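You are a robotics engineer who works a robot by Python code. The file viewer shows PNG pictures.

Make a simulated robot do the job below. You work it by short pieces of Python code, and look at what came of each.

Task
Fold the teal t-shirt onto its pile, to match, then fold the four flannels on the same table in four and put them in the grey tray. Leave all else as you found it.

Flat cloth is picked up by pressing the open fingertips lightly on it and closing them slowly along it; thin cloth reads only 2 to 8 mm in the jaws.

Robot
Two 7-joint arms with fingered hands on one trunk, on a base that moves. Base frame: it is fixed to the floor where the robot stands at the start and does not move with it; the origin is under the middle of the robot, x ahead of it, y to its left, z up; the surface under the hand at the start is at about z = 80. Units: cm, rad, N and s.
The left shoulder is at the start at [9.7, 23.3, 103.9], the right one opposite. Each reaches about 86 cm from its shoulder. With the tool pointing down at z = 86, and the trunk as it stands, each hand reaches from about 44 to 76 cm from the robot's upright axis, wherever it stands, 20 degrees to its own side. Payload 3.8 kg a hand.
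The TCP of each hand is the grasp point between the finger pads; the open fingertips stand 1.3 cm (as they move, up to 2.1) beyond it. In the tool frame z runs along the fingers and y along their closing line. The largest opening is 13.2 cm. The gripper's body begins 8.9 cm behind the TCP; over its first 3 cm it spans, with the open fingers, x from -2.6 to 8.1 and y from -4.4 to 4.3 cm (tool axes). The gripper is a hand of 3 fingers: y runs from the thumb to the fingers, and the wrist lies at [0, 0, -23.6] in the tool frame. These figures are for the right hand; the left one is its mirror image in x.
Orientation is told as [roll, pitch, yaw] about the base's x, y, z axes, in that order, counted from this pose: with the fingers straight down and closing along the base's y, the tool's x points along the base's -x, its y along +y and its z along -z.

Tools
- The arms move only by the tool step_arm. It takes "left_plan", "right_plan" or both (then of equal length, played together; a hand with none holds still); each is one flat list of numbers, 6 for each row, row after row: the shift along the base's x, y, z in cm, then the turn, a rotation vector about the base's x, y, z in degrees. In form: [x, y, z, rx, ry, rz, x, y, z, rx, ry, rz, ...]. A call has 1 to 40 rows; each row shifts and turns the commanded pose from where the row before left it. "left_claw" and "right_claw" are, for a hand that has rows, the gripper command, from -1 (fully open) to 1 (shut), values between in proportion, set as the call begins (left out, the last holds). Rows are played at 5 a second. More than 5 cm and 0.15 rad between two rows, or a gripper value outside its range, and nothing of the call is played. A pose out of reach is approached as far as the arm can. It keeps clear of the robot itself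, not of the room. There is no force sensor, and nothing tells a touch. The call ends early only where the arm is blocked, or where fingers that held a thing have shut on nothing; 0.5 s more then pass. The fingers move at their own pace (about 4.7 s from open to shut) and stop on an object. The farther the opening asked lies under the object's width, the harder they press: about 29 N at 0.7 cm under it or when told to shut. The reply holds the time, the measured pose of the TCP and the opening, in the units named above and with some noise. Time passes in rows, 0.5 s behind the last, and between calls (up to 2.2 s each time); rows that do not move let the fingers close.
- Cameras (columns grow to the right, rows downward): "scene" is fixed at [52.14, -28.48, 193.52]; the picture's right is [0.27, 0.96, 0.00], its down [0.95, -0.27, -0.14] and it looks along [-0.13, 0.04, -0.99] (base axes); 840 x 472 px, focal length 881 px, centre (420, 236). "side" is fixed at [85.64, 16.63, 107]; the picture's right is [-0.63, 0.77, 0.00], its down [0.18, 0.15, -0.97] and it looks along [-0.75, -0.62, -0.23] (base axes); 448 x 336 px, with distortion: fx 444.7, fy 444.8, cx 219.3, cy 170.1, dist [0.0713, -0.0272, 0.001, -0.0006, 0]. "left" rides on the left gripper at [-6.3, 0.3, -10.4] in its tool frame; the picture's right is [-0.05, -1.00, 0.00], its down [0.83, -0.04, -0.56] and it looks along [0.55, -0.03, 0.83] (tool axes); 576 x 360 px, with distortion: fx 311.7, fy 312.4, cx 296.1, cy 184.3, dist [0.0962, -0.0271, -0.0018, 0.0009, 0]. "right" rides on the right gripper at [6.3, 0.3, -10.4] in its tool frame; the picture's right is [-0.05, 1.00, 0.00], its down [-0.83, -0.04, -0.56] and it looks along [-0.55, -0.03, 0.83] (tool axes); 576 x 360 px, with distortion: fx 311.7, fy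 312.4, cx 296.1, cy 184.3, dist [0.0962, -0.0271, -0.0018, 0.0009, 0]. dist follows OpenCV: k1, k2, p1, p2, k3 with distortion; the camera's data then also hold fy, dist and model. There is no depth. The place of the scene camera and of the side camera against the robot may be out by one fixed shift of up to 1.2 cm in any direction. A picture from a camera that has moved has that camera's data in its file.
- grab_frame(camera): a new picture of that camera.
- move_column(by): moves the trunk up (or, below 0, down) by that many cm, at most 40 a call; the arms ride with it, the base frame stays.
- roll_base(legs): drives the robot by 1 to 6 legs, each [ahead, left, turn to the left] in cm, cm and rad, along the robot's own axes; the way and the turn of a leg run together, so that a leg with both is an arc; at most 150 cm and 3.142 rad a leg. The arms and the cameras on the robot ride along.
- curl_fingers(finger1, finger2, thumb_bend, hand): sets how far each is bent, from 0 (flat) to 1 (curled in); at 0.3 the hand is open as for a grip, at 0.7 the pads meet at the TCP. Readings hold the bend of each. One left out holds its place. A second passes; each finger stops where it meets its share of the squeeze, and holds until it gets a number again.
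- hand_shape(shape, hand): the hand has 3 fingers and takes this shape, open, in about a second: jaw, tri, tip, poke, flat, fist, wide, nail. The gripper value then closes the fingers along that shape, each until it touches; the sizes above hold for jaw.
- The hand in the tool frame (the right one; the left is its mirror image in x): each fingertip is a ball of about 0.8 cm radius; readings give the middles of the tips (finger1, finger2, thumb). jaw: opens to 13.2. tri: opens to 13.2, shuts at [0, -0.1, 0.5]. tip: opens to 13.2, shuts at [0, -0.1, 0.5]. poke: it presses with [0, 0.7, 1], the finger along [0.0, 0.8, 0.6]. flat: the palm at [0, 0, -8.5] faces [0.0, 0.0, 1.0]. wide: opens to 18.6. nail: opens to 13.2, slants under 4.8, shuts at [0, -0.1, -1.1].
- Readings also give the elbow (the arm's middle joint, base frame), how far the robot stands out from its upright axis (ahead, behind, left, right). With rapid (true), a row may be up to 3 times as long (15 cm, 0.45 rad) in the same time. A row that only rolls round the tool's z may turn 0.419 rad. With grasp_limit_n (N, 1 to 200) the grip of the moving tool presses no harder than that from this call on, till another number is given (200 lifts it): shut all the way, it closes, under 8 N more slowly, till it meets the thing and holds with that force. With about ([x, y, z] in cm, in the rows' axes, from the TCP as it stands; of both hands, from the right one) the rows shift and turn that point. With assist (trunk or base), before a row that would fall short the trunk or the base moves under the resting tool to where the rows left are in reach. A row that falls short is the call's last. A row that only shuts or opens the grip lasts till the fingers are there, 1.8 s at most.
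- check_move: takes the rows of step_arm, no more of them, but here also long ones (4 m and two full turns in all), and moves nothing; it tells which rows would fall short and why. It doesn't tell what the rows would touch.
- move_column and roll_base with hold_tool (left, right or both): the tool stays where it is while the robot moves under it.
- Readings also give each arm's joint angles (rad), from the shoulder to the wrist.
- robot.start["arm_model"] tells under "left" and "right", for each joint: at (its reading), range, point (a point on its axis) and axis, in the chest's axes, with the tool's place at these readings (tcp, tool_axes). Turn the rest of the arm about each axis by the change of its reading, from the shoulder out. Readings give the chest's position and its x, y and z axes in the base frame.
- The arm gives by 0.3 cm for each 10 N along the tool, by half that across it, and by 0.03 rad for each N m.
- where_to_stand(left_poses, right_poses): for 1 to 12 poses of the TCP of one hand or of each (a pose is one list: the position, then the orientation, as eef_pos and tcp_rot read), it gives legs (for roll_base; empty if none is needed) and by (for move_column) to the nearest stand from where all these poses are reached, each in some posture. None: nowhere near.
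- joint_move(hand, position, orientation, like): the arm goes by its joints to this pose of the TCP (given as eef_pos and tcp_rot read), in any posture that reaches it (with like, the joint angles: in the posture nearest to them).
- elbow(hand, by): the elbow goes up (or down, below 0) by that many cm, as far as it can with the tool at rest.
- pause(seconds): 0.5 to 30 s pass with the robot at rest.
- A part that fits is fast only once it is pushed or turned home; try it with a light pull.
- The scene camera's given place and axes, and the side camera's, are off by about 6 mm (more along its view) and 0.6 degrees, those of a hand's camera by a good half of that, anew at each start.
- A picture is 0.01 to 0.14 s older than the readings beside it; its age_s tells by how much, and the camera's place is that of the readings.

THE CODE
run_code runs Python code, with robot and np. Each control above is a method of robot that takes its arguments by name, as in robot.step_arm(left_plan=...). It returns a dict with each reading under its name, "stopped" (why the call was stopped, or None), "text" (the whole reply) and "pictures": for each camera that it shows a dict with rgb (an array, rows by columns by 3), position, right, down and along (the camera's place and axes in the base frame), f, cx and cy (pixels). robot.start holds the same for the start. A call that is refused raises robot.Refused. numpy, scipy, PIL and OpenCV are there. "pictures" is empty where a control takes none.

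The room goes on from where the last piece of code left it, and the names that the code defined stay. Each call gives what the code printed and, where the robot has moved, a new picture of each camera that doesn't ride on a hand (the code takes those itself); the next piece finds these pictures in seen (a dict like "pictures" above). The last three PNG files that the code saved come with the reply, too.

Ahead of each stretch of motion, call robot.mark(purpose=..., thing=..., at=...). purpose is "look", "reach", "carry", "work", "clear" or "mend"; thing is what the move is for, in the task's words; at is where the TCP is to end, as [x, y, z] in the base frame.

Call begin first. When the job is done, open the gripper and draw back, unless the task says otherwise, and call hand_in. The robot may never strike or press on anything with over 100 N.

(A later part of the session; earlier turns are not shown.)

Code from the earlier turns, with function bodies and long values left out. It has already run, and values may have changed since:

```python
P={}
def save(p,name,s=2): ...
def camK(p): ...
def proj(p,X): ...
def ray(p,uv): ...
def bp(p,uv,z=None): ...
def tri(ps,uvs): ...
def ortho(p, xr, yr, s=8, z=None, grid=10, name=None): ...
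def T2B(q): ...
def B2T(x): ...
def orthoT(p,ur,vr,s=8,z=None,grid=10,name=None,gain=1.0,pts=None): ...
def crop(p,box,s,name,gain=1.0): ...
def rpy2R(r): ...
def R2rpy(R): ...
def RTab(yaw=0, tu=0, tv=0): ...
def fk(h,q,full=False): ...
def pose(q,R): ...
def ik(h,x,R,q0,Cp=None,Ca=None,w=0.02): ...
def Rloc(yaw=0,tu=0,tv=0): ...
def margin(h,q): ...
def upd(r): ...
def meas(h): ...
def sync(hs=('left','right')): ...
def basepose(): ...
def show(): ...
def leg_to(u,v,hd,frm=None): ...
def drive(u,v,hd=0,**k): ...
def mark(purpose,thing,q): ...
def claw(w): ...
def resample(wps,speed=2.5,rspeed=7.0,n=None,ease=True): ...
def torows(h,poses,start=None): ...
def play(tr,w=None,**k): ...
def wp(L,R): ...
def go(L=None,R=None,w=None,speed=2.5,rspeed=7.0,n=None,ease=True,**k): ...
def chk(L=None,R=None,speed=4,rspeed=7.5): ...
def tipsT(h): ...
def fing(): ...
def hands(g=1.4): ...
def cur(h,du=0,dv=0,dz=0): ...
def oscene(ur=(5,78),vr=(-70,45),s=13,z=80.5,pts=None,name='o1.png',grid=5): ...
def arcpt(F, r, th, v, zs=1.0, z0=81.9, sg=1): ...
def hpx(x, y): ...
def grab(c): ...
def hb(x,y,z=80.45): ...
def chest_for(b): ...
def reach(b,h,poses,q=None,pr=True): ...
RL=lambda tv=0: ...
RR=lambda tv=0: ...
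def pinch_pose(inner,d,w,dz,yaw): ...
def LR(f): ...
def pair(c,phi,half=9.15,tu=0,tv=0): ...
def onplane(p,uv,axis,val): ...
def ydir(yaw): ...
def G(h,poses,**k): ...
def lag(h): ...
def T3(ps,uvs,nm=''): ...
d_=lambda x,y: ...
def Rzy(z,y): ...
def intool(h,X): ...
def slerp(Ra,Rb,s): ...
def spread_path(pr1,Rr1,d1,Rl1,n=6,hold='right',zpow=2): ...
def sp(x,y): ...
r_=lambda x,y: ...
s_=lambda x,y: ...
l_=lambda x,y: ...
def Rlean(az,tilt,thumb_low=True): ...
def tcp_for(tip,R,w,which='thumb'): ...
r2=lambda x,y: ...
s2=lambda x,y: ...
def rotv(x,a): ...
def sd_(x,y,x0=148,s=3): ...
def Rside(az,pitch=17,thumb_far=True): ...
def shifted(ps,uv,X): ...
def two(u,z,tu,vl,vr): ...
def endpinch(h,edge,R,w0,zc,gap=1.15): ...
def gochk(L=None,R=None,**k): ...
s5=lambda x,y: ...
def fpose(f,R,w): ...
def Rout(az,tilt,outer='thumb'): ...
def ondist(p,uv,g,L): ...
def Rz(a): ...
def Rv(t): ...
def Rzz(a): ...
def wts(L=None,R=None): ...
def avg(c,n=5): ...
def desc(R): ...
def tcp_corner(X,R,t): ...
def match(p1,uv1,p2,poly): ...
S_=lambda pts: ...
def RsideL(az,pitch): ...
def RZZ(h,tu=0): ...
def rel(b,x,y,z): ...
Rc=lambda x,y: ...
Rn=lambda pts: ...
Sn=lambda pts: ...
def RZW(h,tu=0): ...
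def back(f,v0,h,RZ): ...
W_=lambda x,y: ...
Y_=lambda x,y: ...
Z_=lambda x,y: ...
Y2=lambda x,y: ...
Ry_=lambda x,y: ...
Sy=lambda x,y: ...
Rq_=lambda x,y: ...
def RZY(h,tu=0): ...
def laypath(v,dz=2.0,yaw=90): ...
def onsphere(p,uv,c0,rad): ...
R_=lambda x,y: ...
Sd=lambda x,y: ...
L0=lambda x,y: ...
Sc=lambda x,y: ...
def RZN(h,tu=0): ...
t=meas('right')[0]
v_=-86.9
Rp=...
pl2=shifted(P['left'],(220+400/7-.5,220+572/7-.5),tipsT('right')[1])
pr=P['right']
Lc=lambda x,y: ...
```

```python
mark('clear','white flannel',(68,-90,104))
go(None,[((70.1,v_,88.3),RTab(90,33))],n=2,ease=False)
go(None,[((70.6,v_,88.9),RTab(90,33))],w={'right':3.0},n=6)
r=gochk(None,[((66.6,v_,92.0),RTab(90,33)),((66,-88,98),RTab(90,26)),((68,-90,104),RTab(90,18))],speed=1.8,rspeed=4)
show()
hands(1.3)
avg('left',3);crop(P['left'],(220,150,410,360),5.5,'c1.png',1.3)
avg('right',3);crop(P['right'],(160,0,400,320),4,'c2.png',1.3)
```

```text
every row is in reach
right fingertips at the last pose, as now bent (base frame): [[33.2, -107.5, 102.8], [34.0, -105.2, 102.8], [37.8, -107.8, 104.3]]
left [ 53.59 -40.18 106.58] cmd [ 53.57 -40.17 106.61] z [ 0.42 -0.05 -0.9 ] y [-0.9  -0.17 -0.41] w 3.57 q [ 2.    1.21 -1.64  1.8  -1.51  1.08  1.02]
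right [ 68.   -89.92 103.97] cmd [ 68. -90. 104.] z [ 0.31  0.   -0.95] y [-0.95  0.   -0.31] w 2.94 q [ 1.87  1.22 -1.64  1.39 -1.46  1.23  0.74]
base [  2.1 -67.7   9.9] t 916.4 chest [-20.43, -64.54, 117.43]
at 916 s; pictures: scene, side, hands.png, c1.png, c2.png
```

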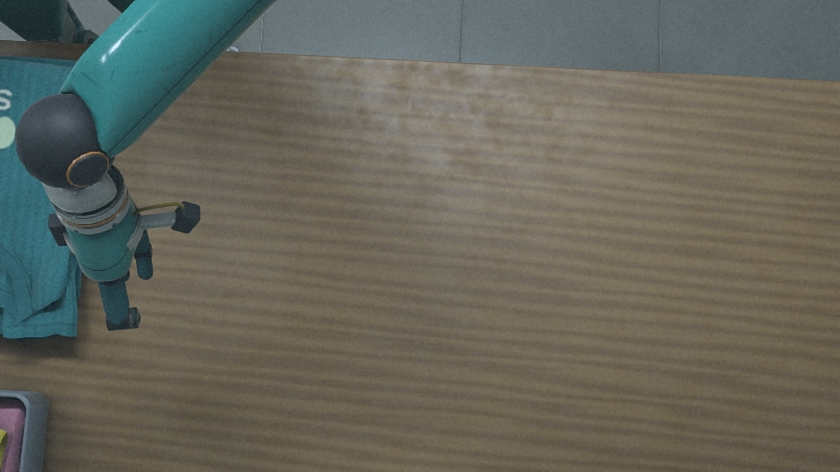

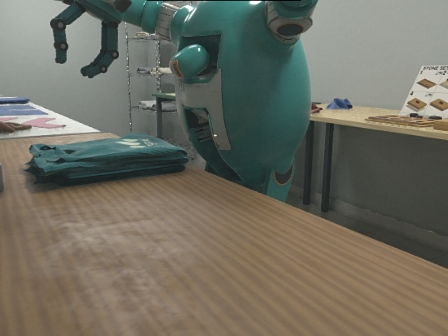

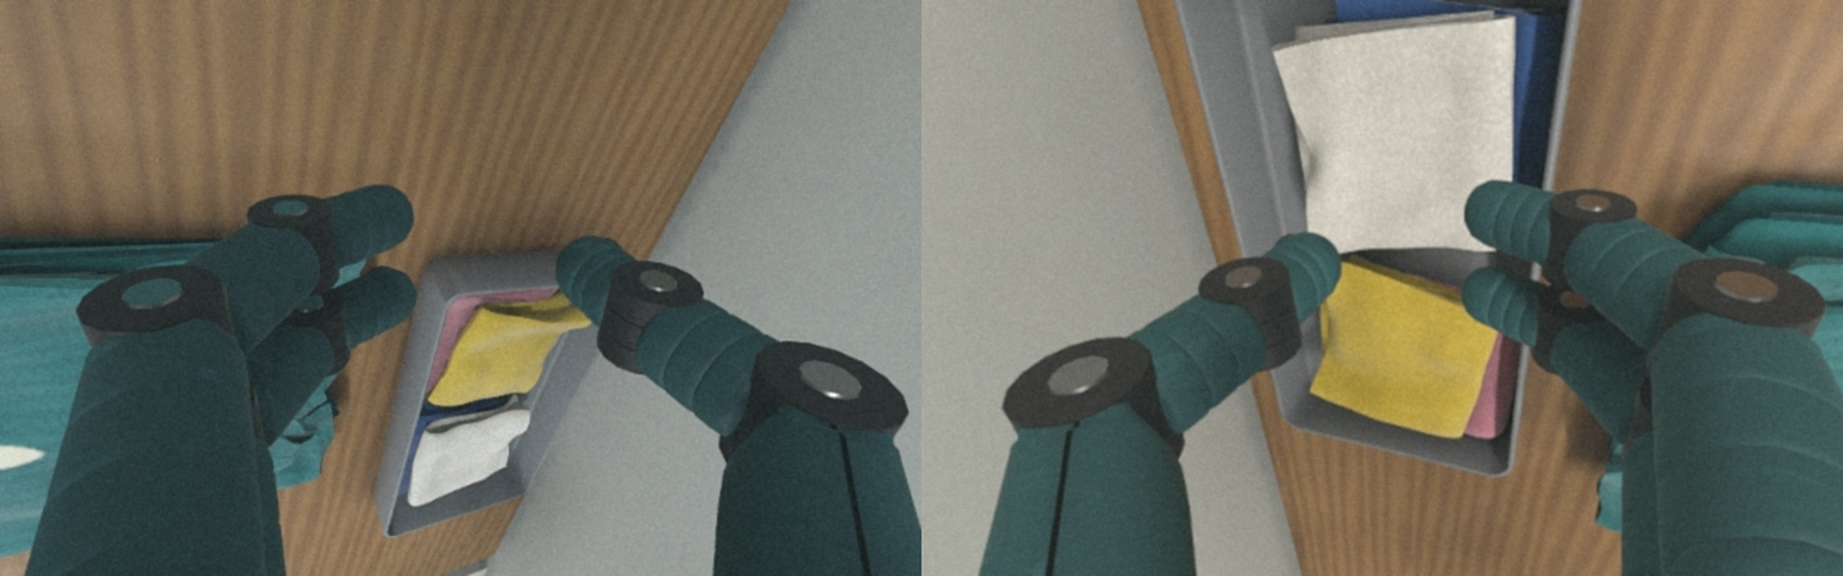

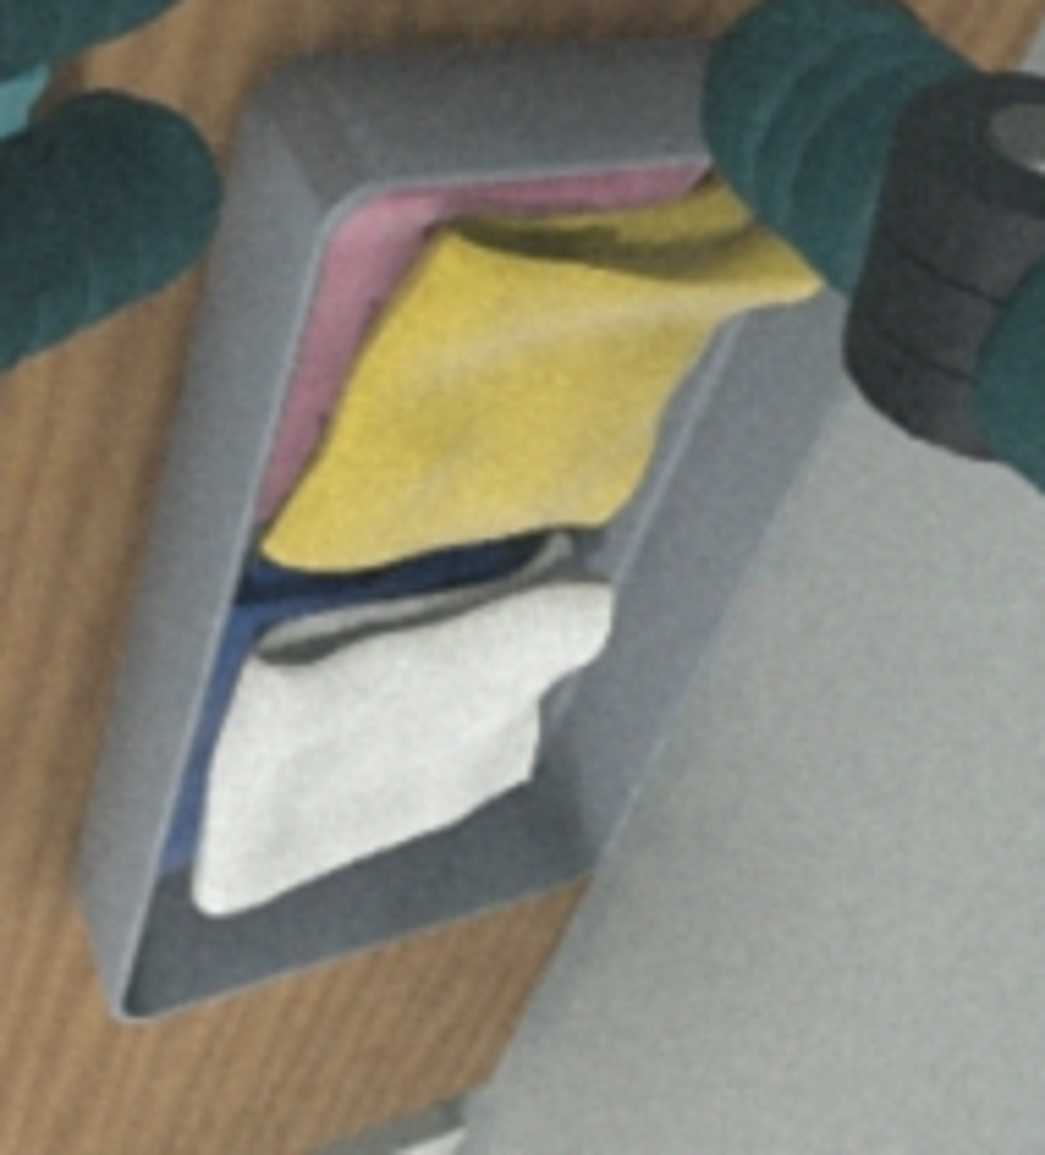

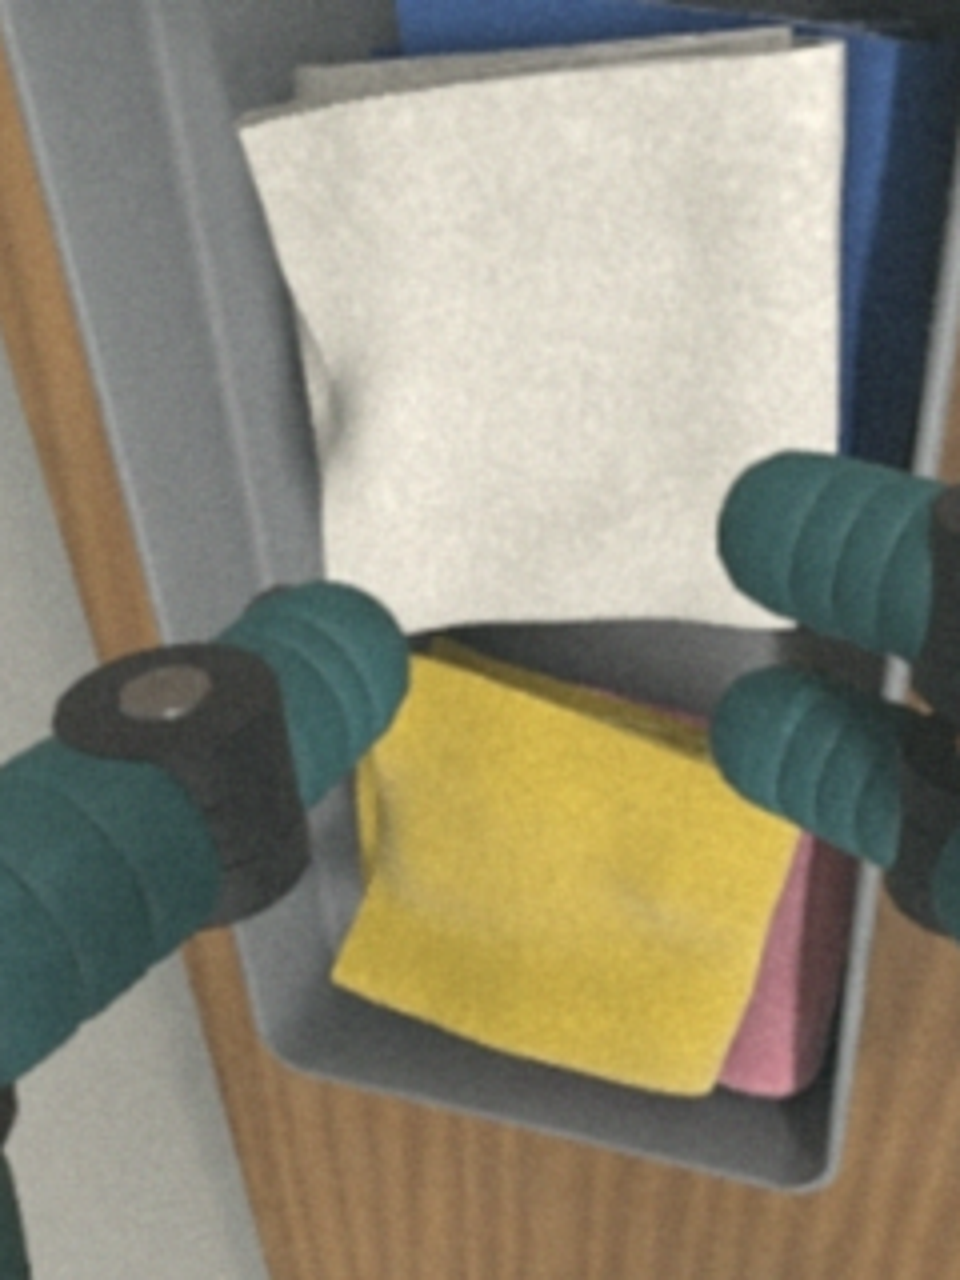

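```python
pl,pr=P['left'],P['right']
Lc=lambda x,y:(220+x/5.5-.5,150+y/5.5-.5);Rc=lambda x,y:(160+x/4-.5,y/4-.5)
T3([pl,pr],[Lc(530,778),Rc(240,127)],'white open corner')
T3([pl,pr],[Lc(210,912),Rc(843,45)],'white ridge open end')
T3([pl,pr],[Lc(125,1018),Rc(945,0)],'(rim, rough)')
print('white left edge',onplane(pr,Rc(420,630),2,85.5),onplane(pr,Rc(790,628),2,85.2))
b=basepose()
mark('clear','flannels in the grey tray',rel(b,47,-24,109))
r=gochk([(rel(b,47,23,108),RTab(80,22,-4))],[(rel(b,47,-24,109),RTab(92,18))],w=13.2,speed=1.5,rspeed=3)
show()
hands(1.3)
avg('side',3);crop(P['side'],(0,110,220,200),6,'c1.png',1.5)
avg('scene',3);crop(P['scene'],(0,30,160,472),2.5,'c2.png',1.5)
```

```text
white open corner [ 81.8 -91.8  84.3] [0.24 0.24]
white ridge open end [ 67.9 -93.2  85.1] [0.06 0.06]
(rim, rough) [ 65.1 -94.2  87.3] [0.96 0.96]
white left edge [ 78.4 -79.2  85.5] [ 68.1 -80.4  85.2]
every row is in reach
left fingertips at the last pose, as now bent (base frame): [[28.9, -47.2, 106.5], [27.8, -49.3, 106.6], [32.6, -50.5, 108.6]]
right fingertips at the last pose, as now bent (base frame): [[20.8, -96.2, 107.8], [21.5, -93.9, 107.8], [25.4, -96.3, 109.3]]
left [ 44.55 -36.95 108.  ] cmd [ 44.48 -36.95 108.  ] z [ 0.38 -0.06 -0.92] y [-0.91  0.15 -0.38] w 13.14 q [ 2.02  1.48 -1.6   2.08 -1.44  1.17  0.7 ]
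right [ 52.48 -83.24 108.95] cmd [ 52.54 -83.25 109.  ] z [ 0.31 -0.   -0.95] y [-0.95 -0.03 -0.31] w 13.14 q [ 2.07  1.38 -1.6   2.02 -1.46  1.38  1.2 ]
base [  2.1 -67.7   9.9] t 919.9 chest [-20.38, -64.55, 117.4]
at 920 s; pictures: scene, side, hands.png, c1.png, c2.png
```

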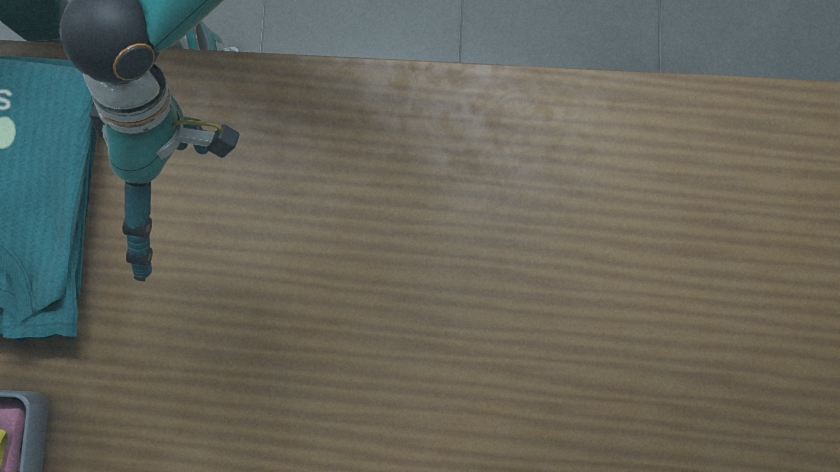

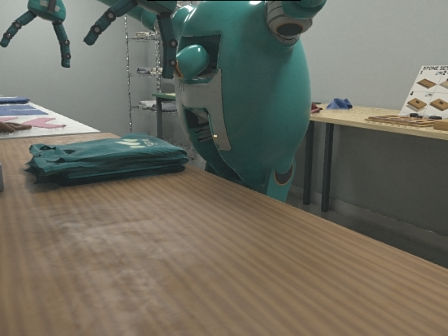

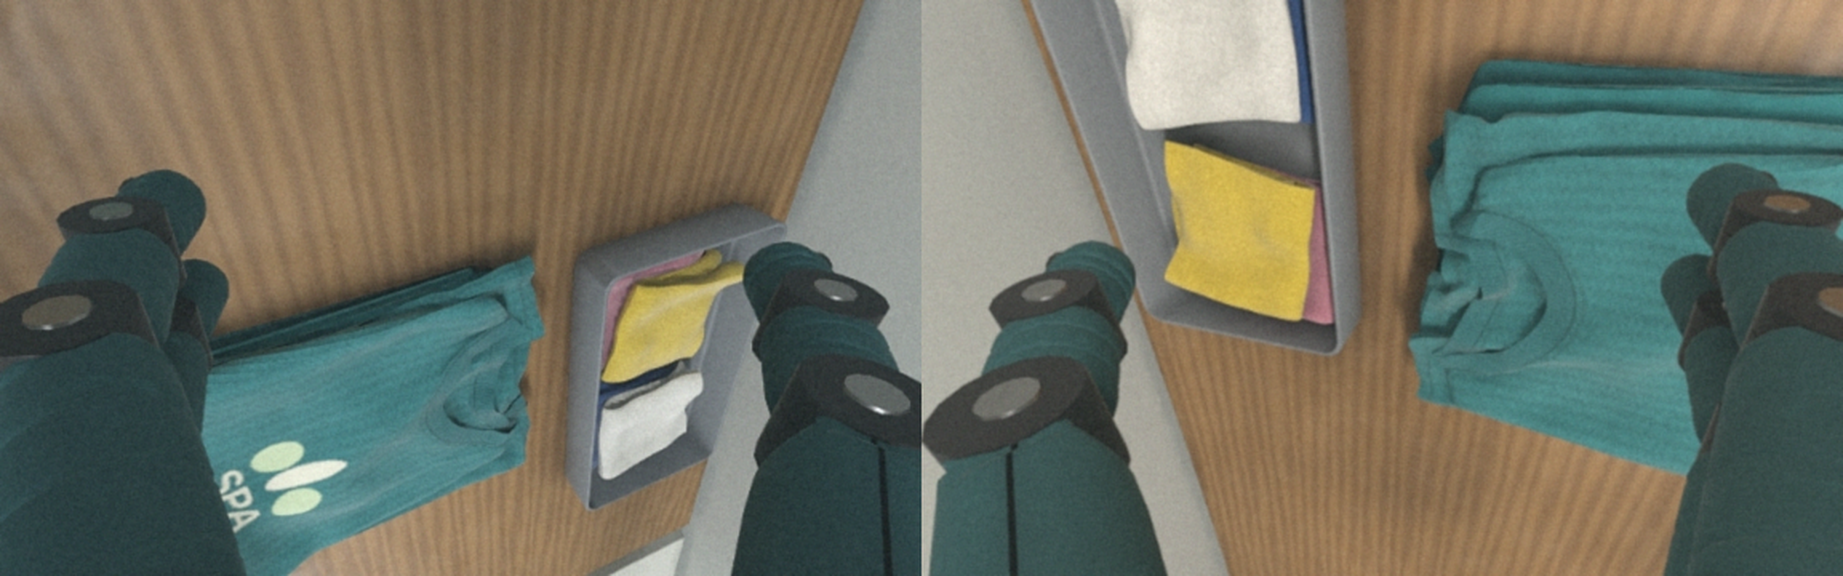

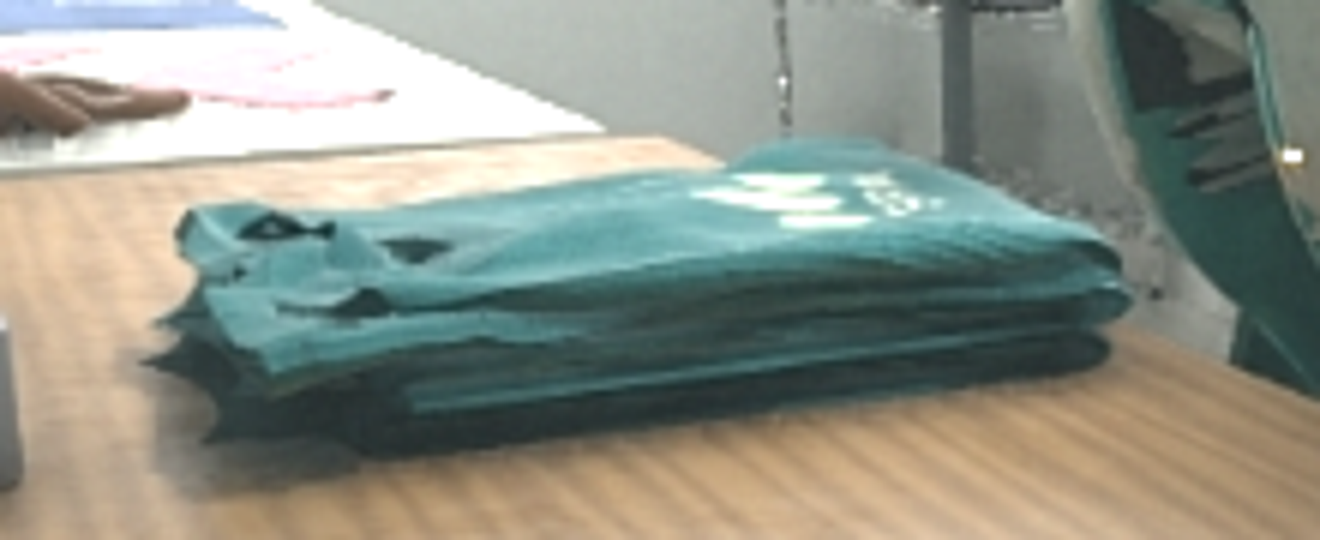

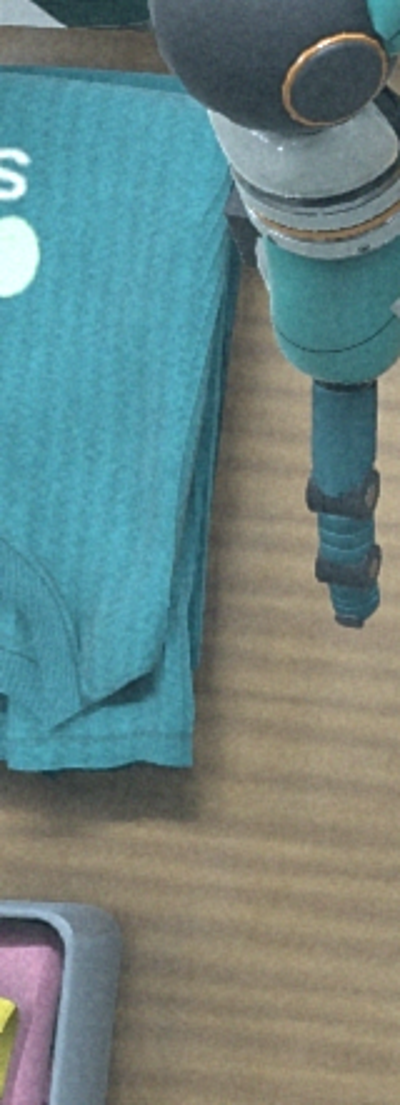

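Request:
hand_in()

```text
Handed in.
```

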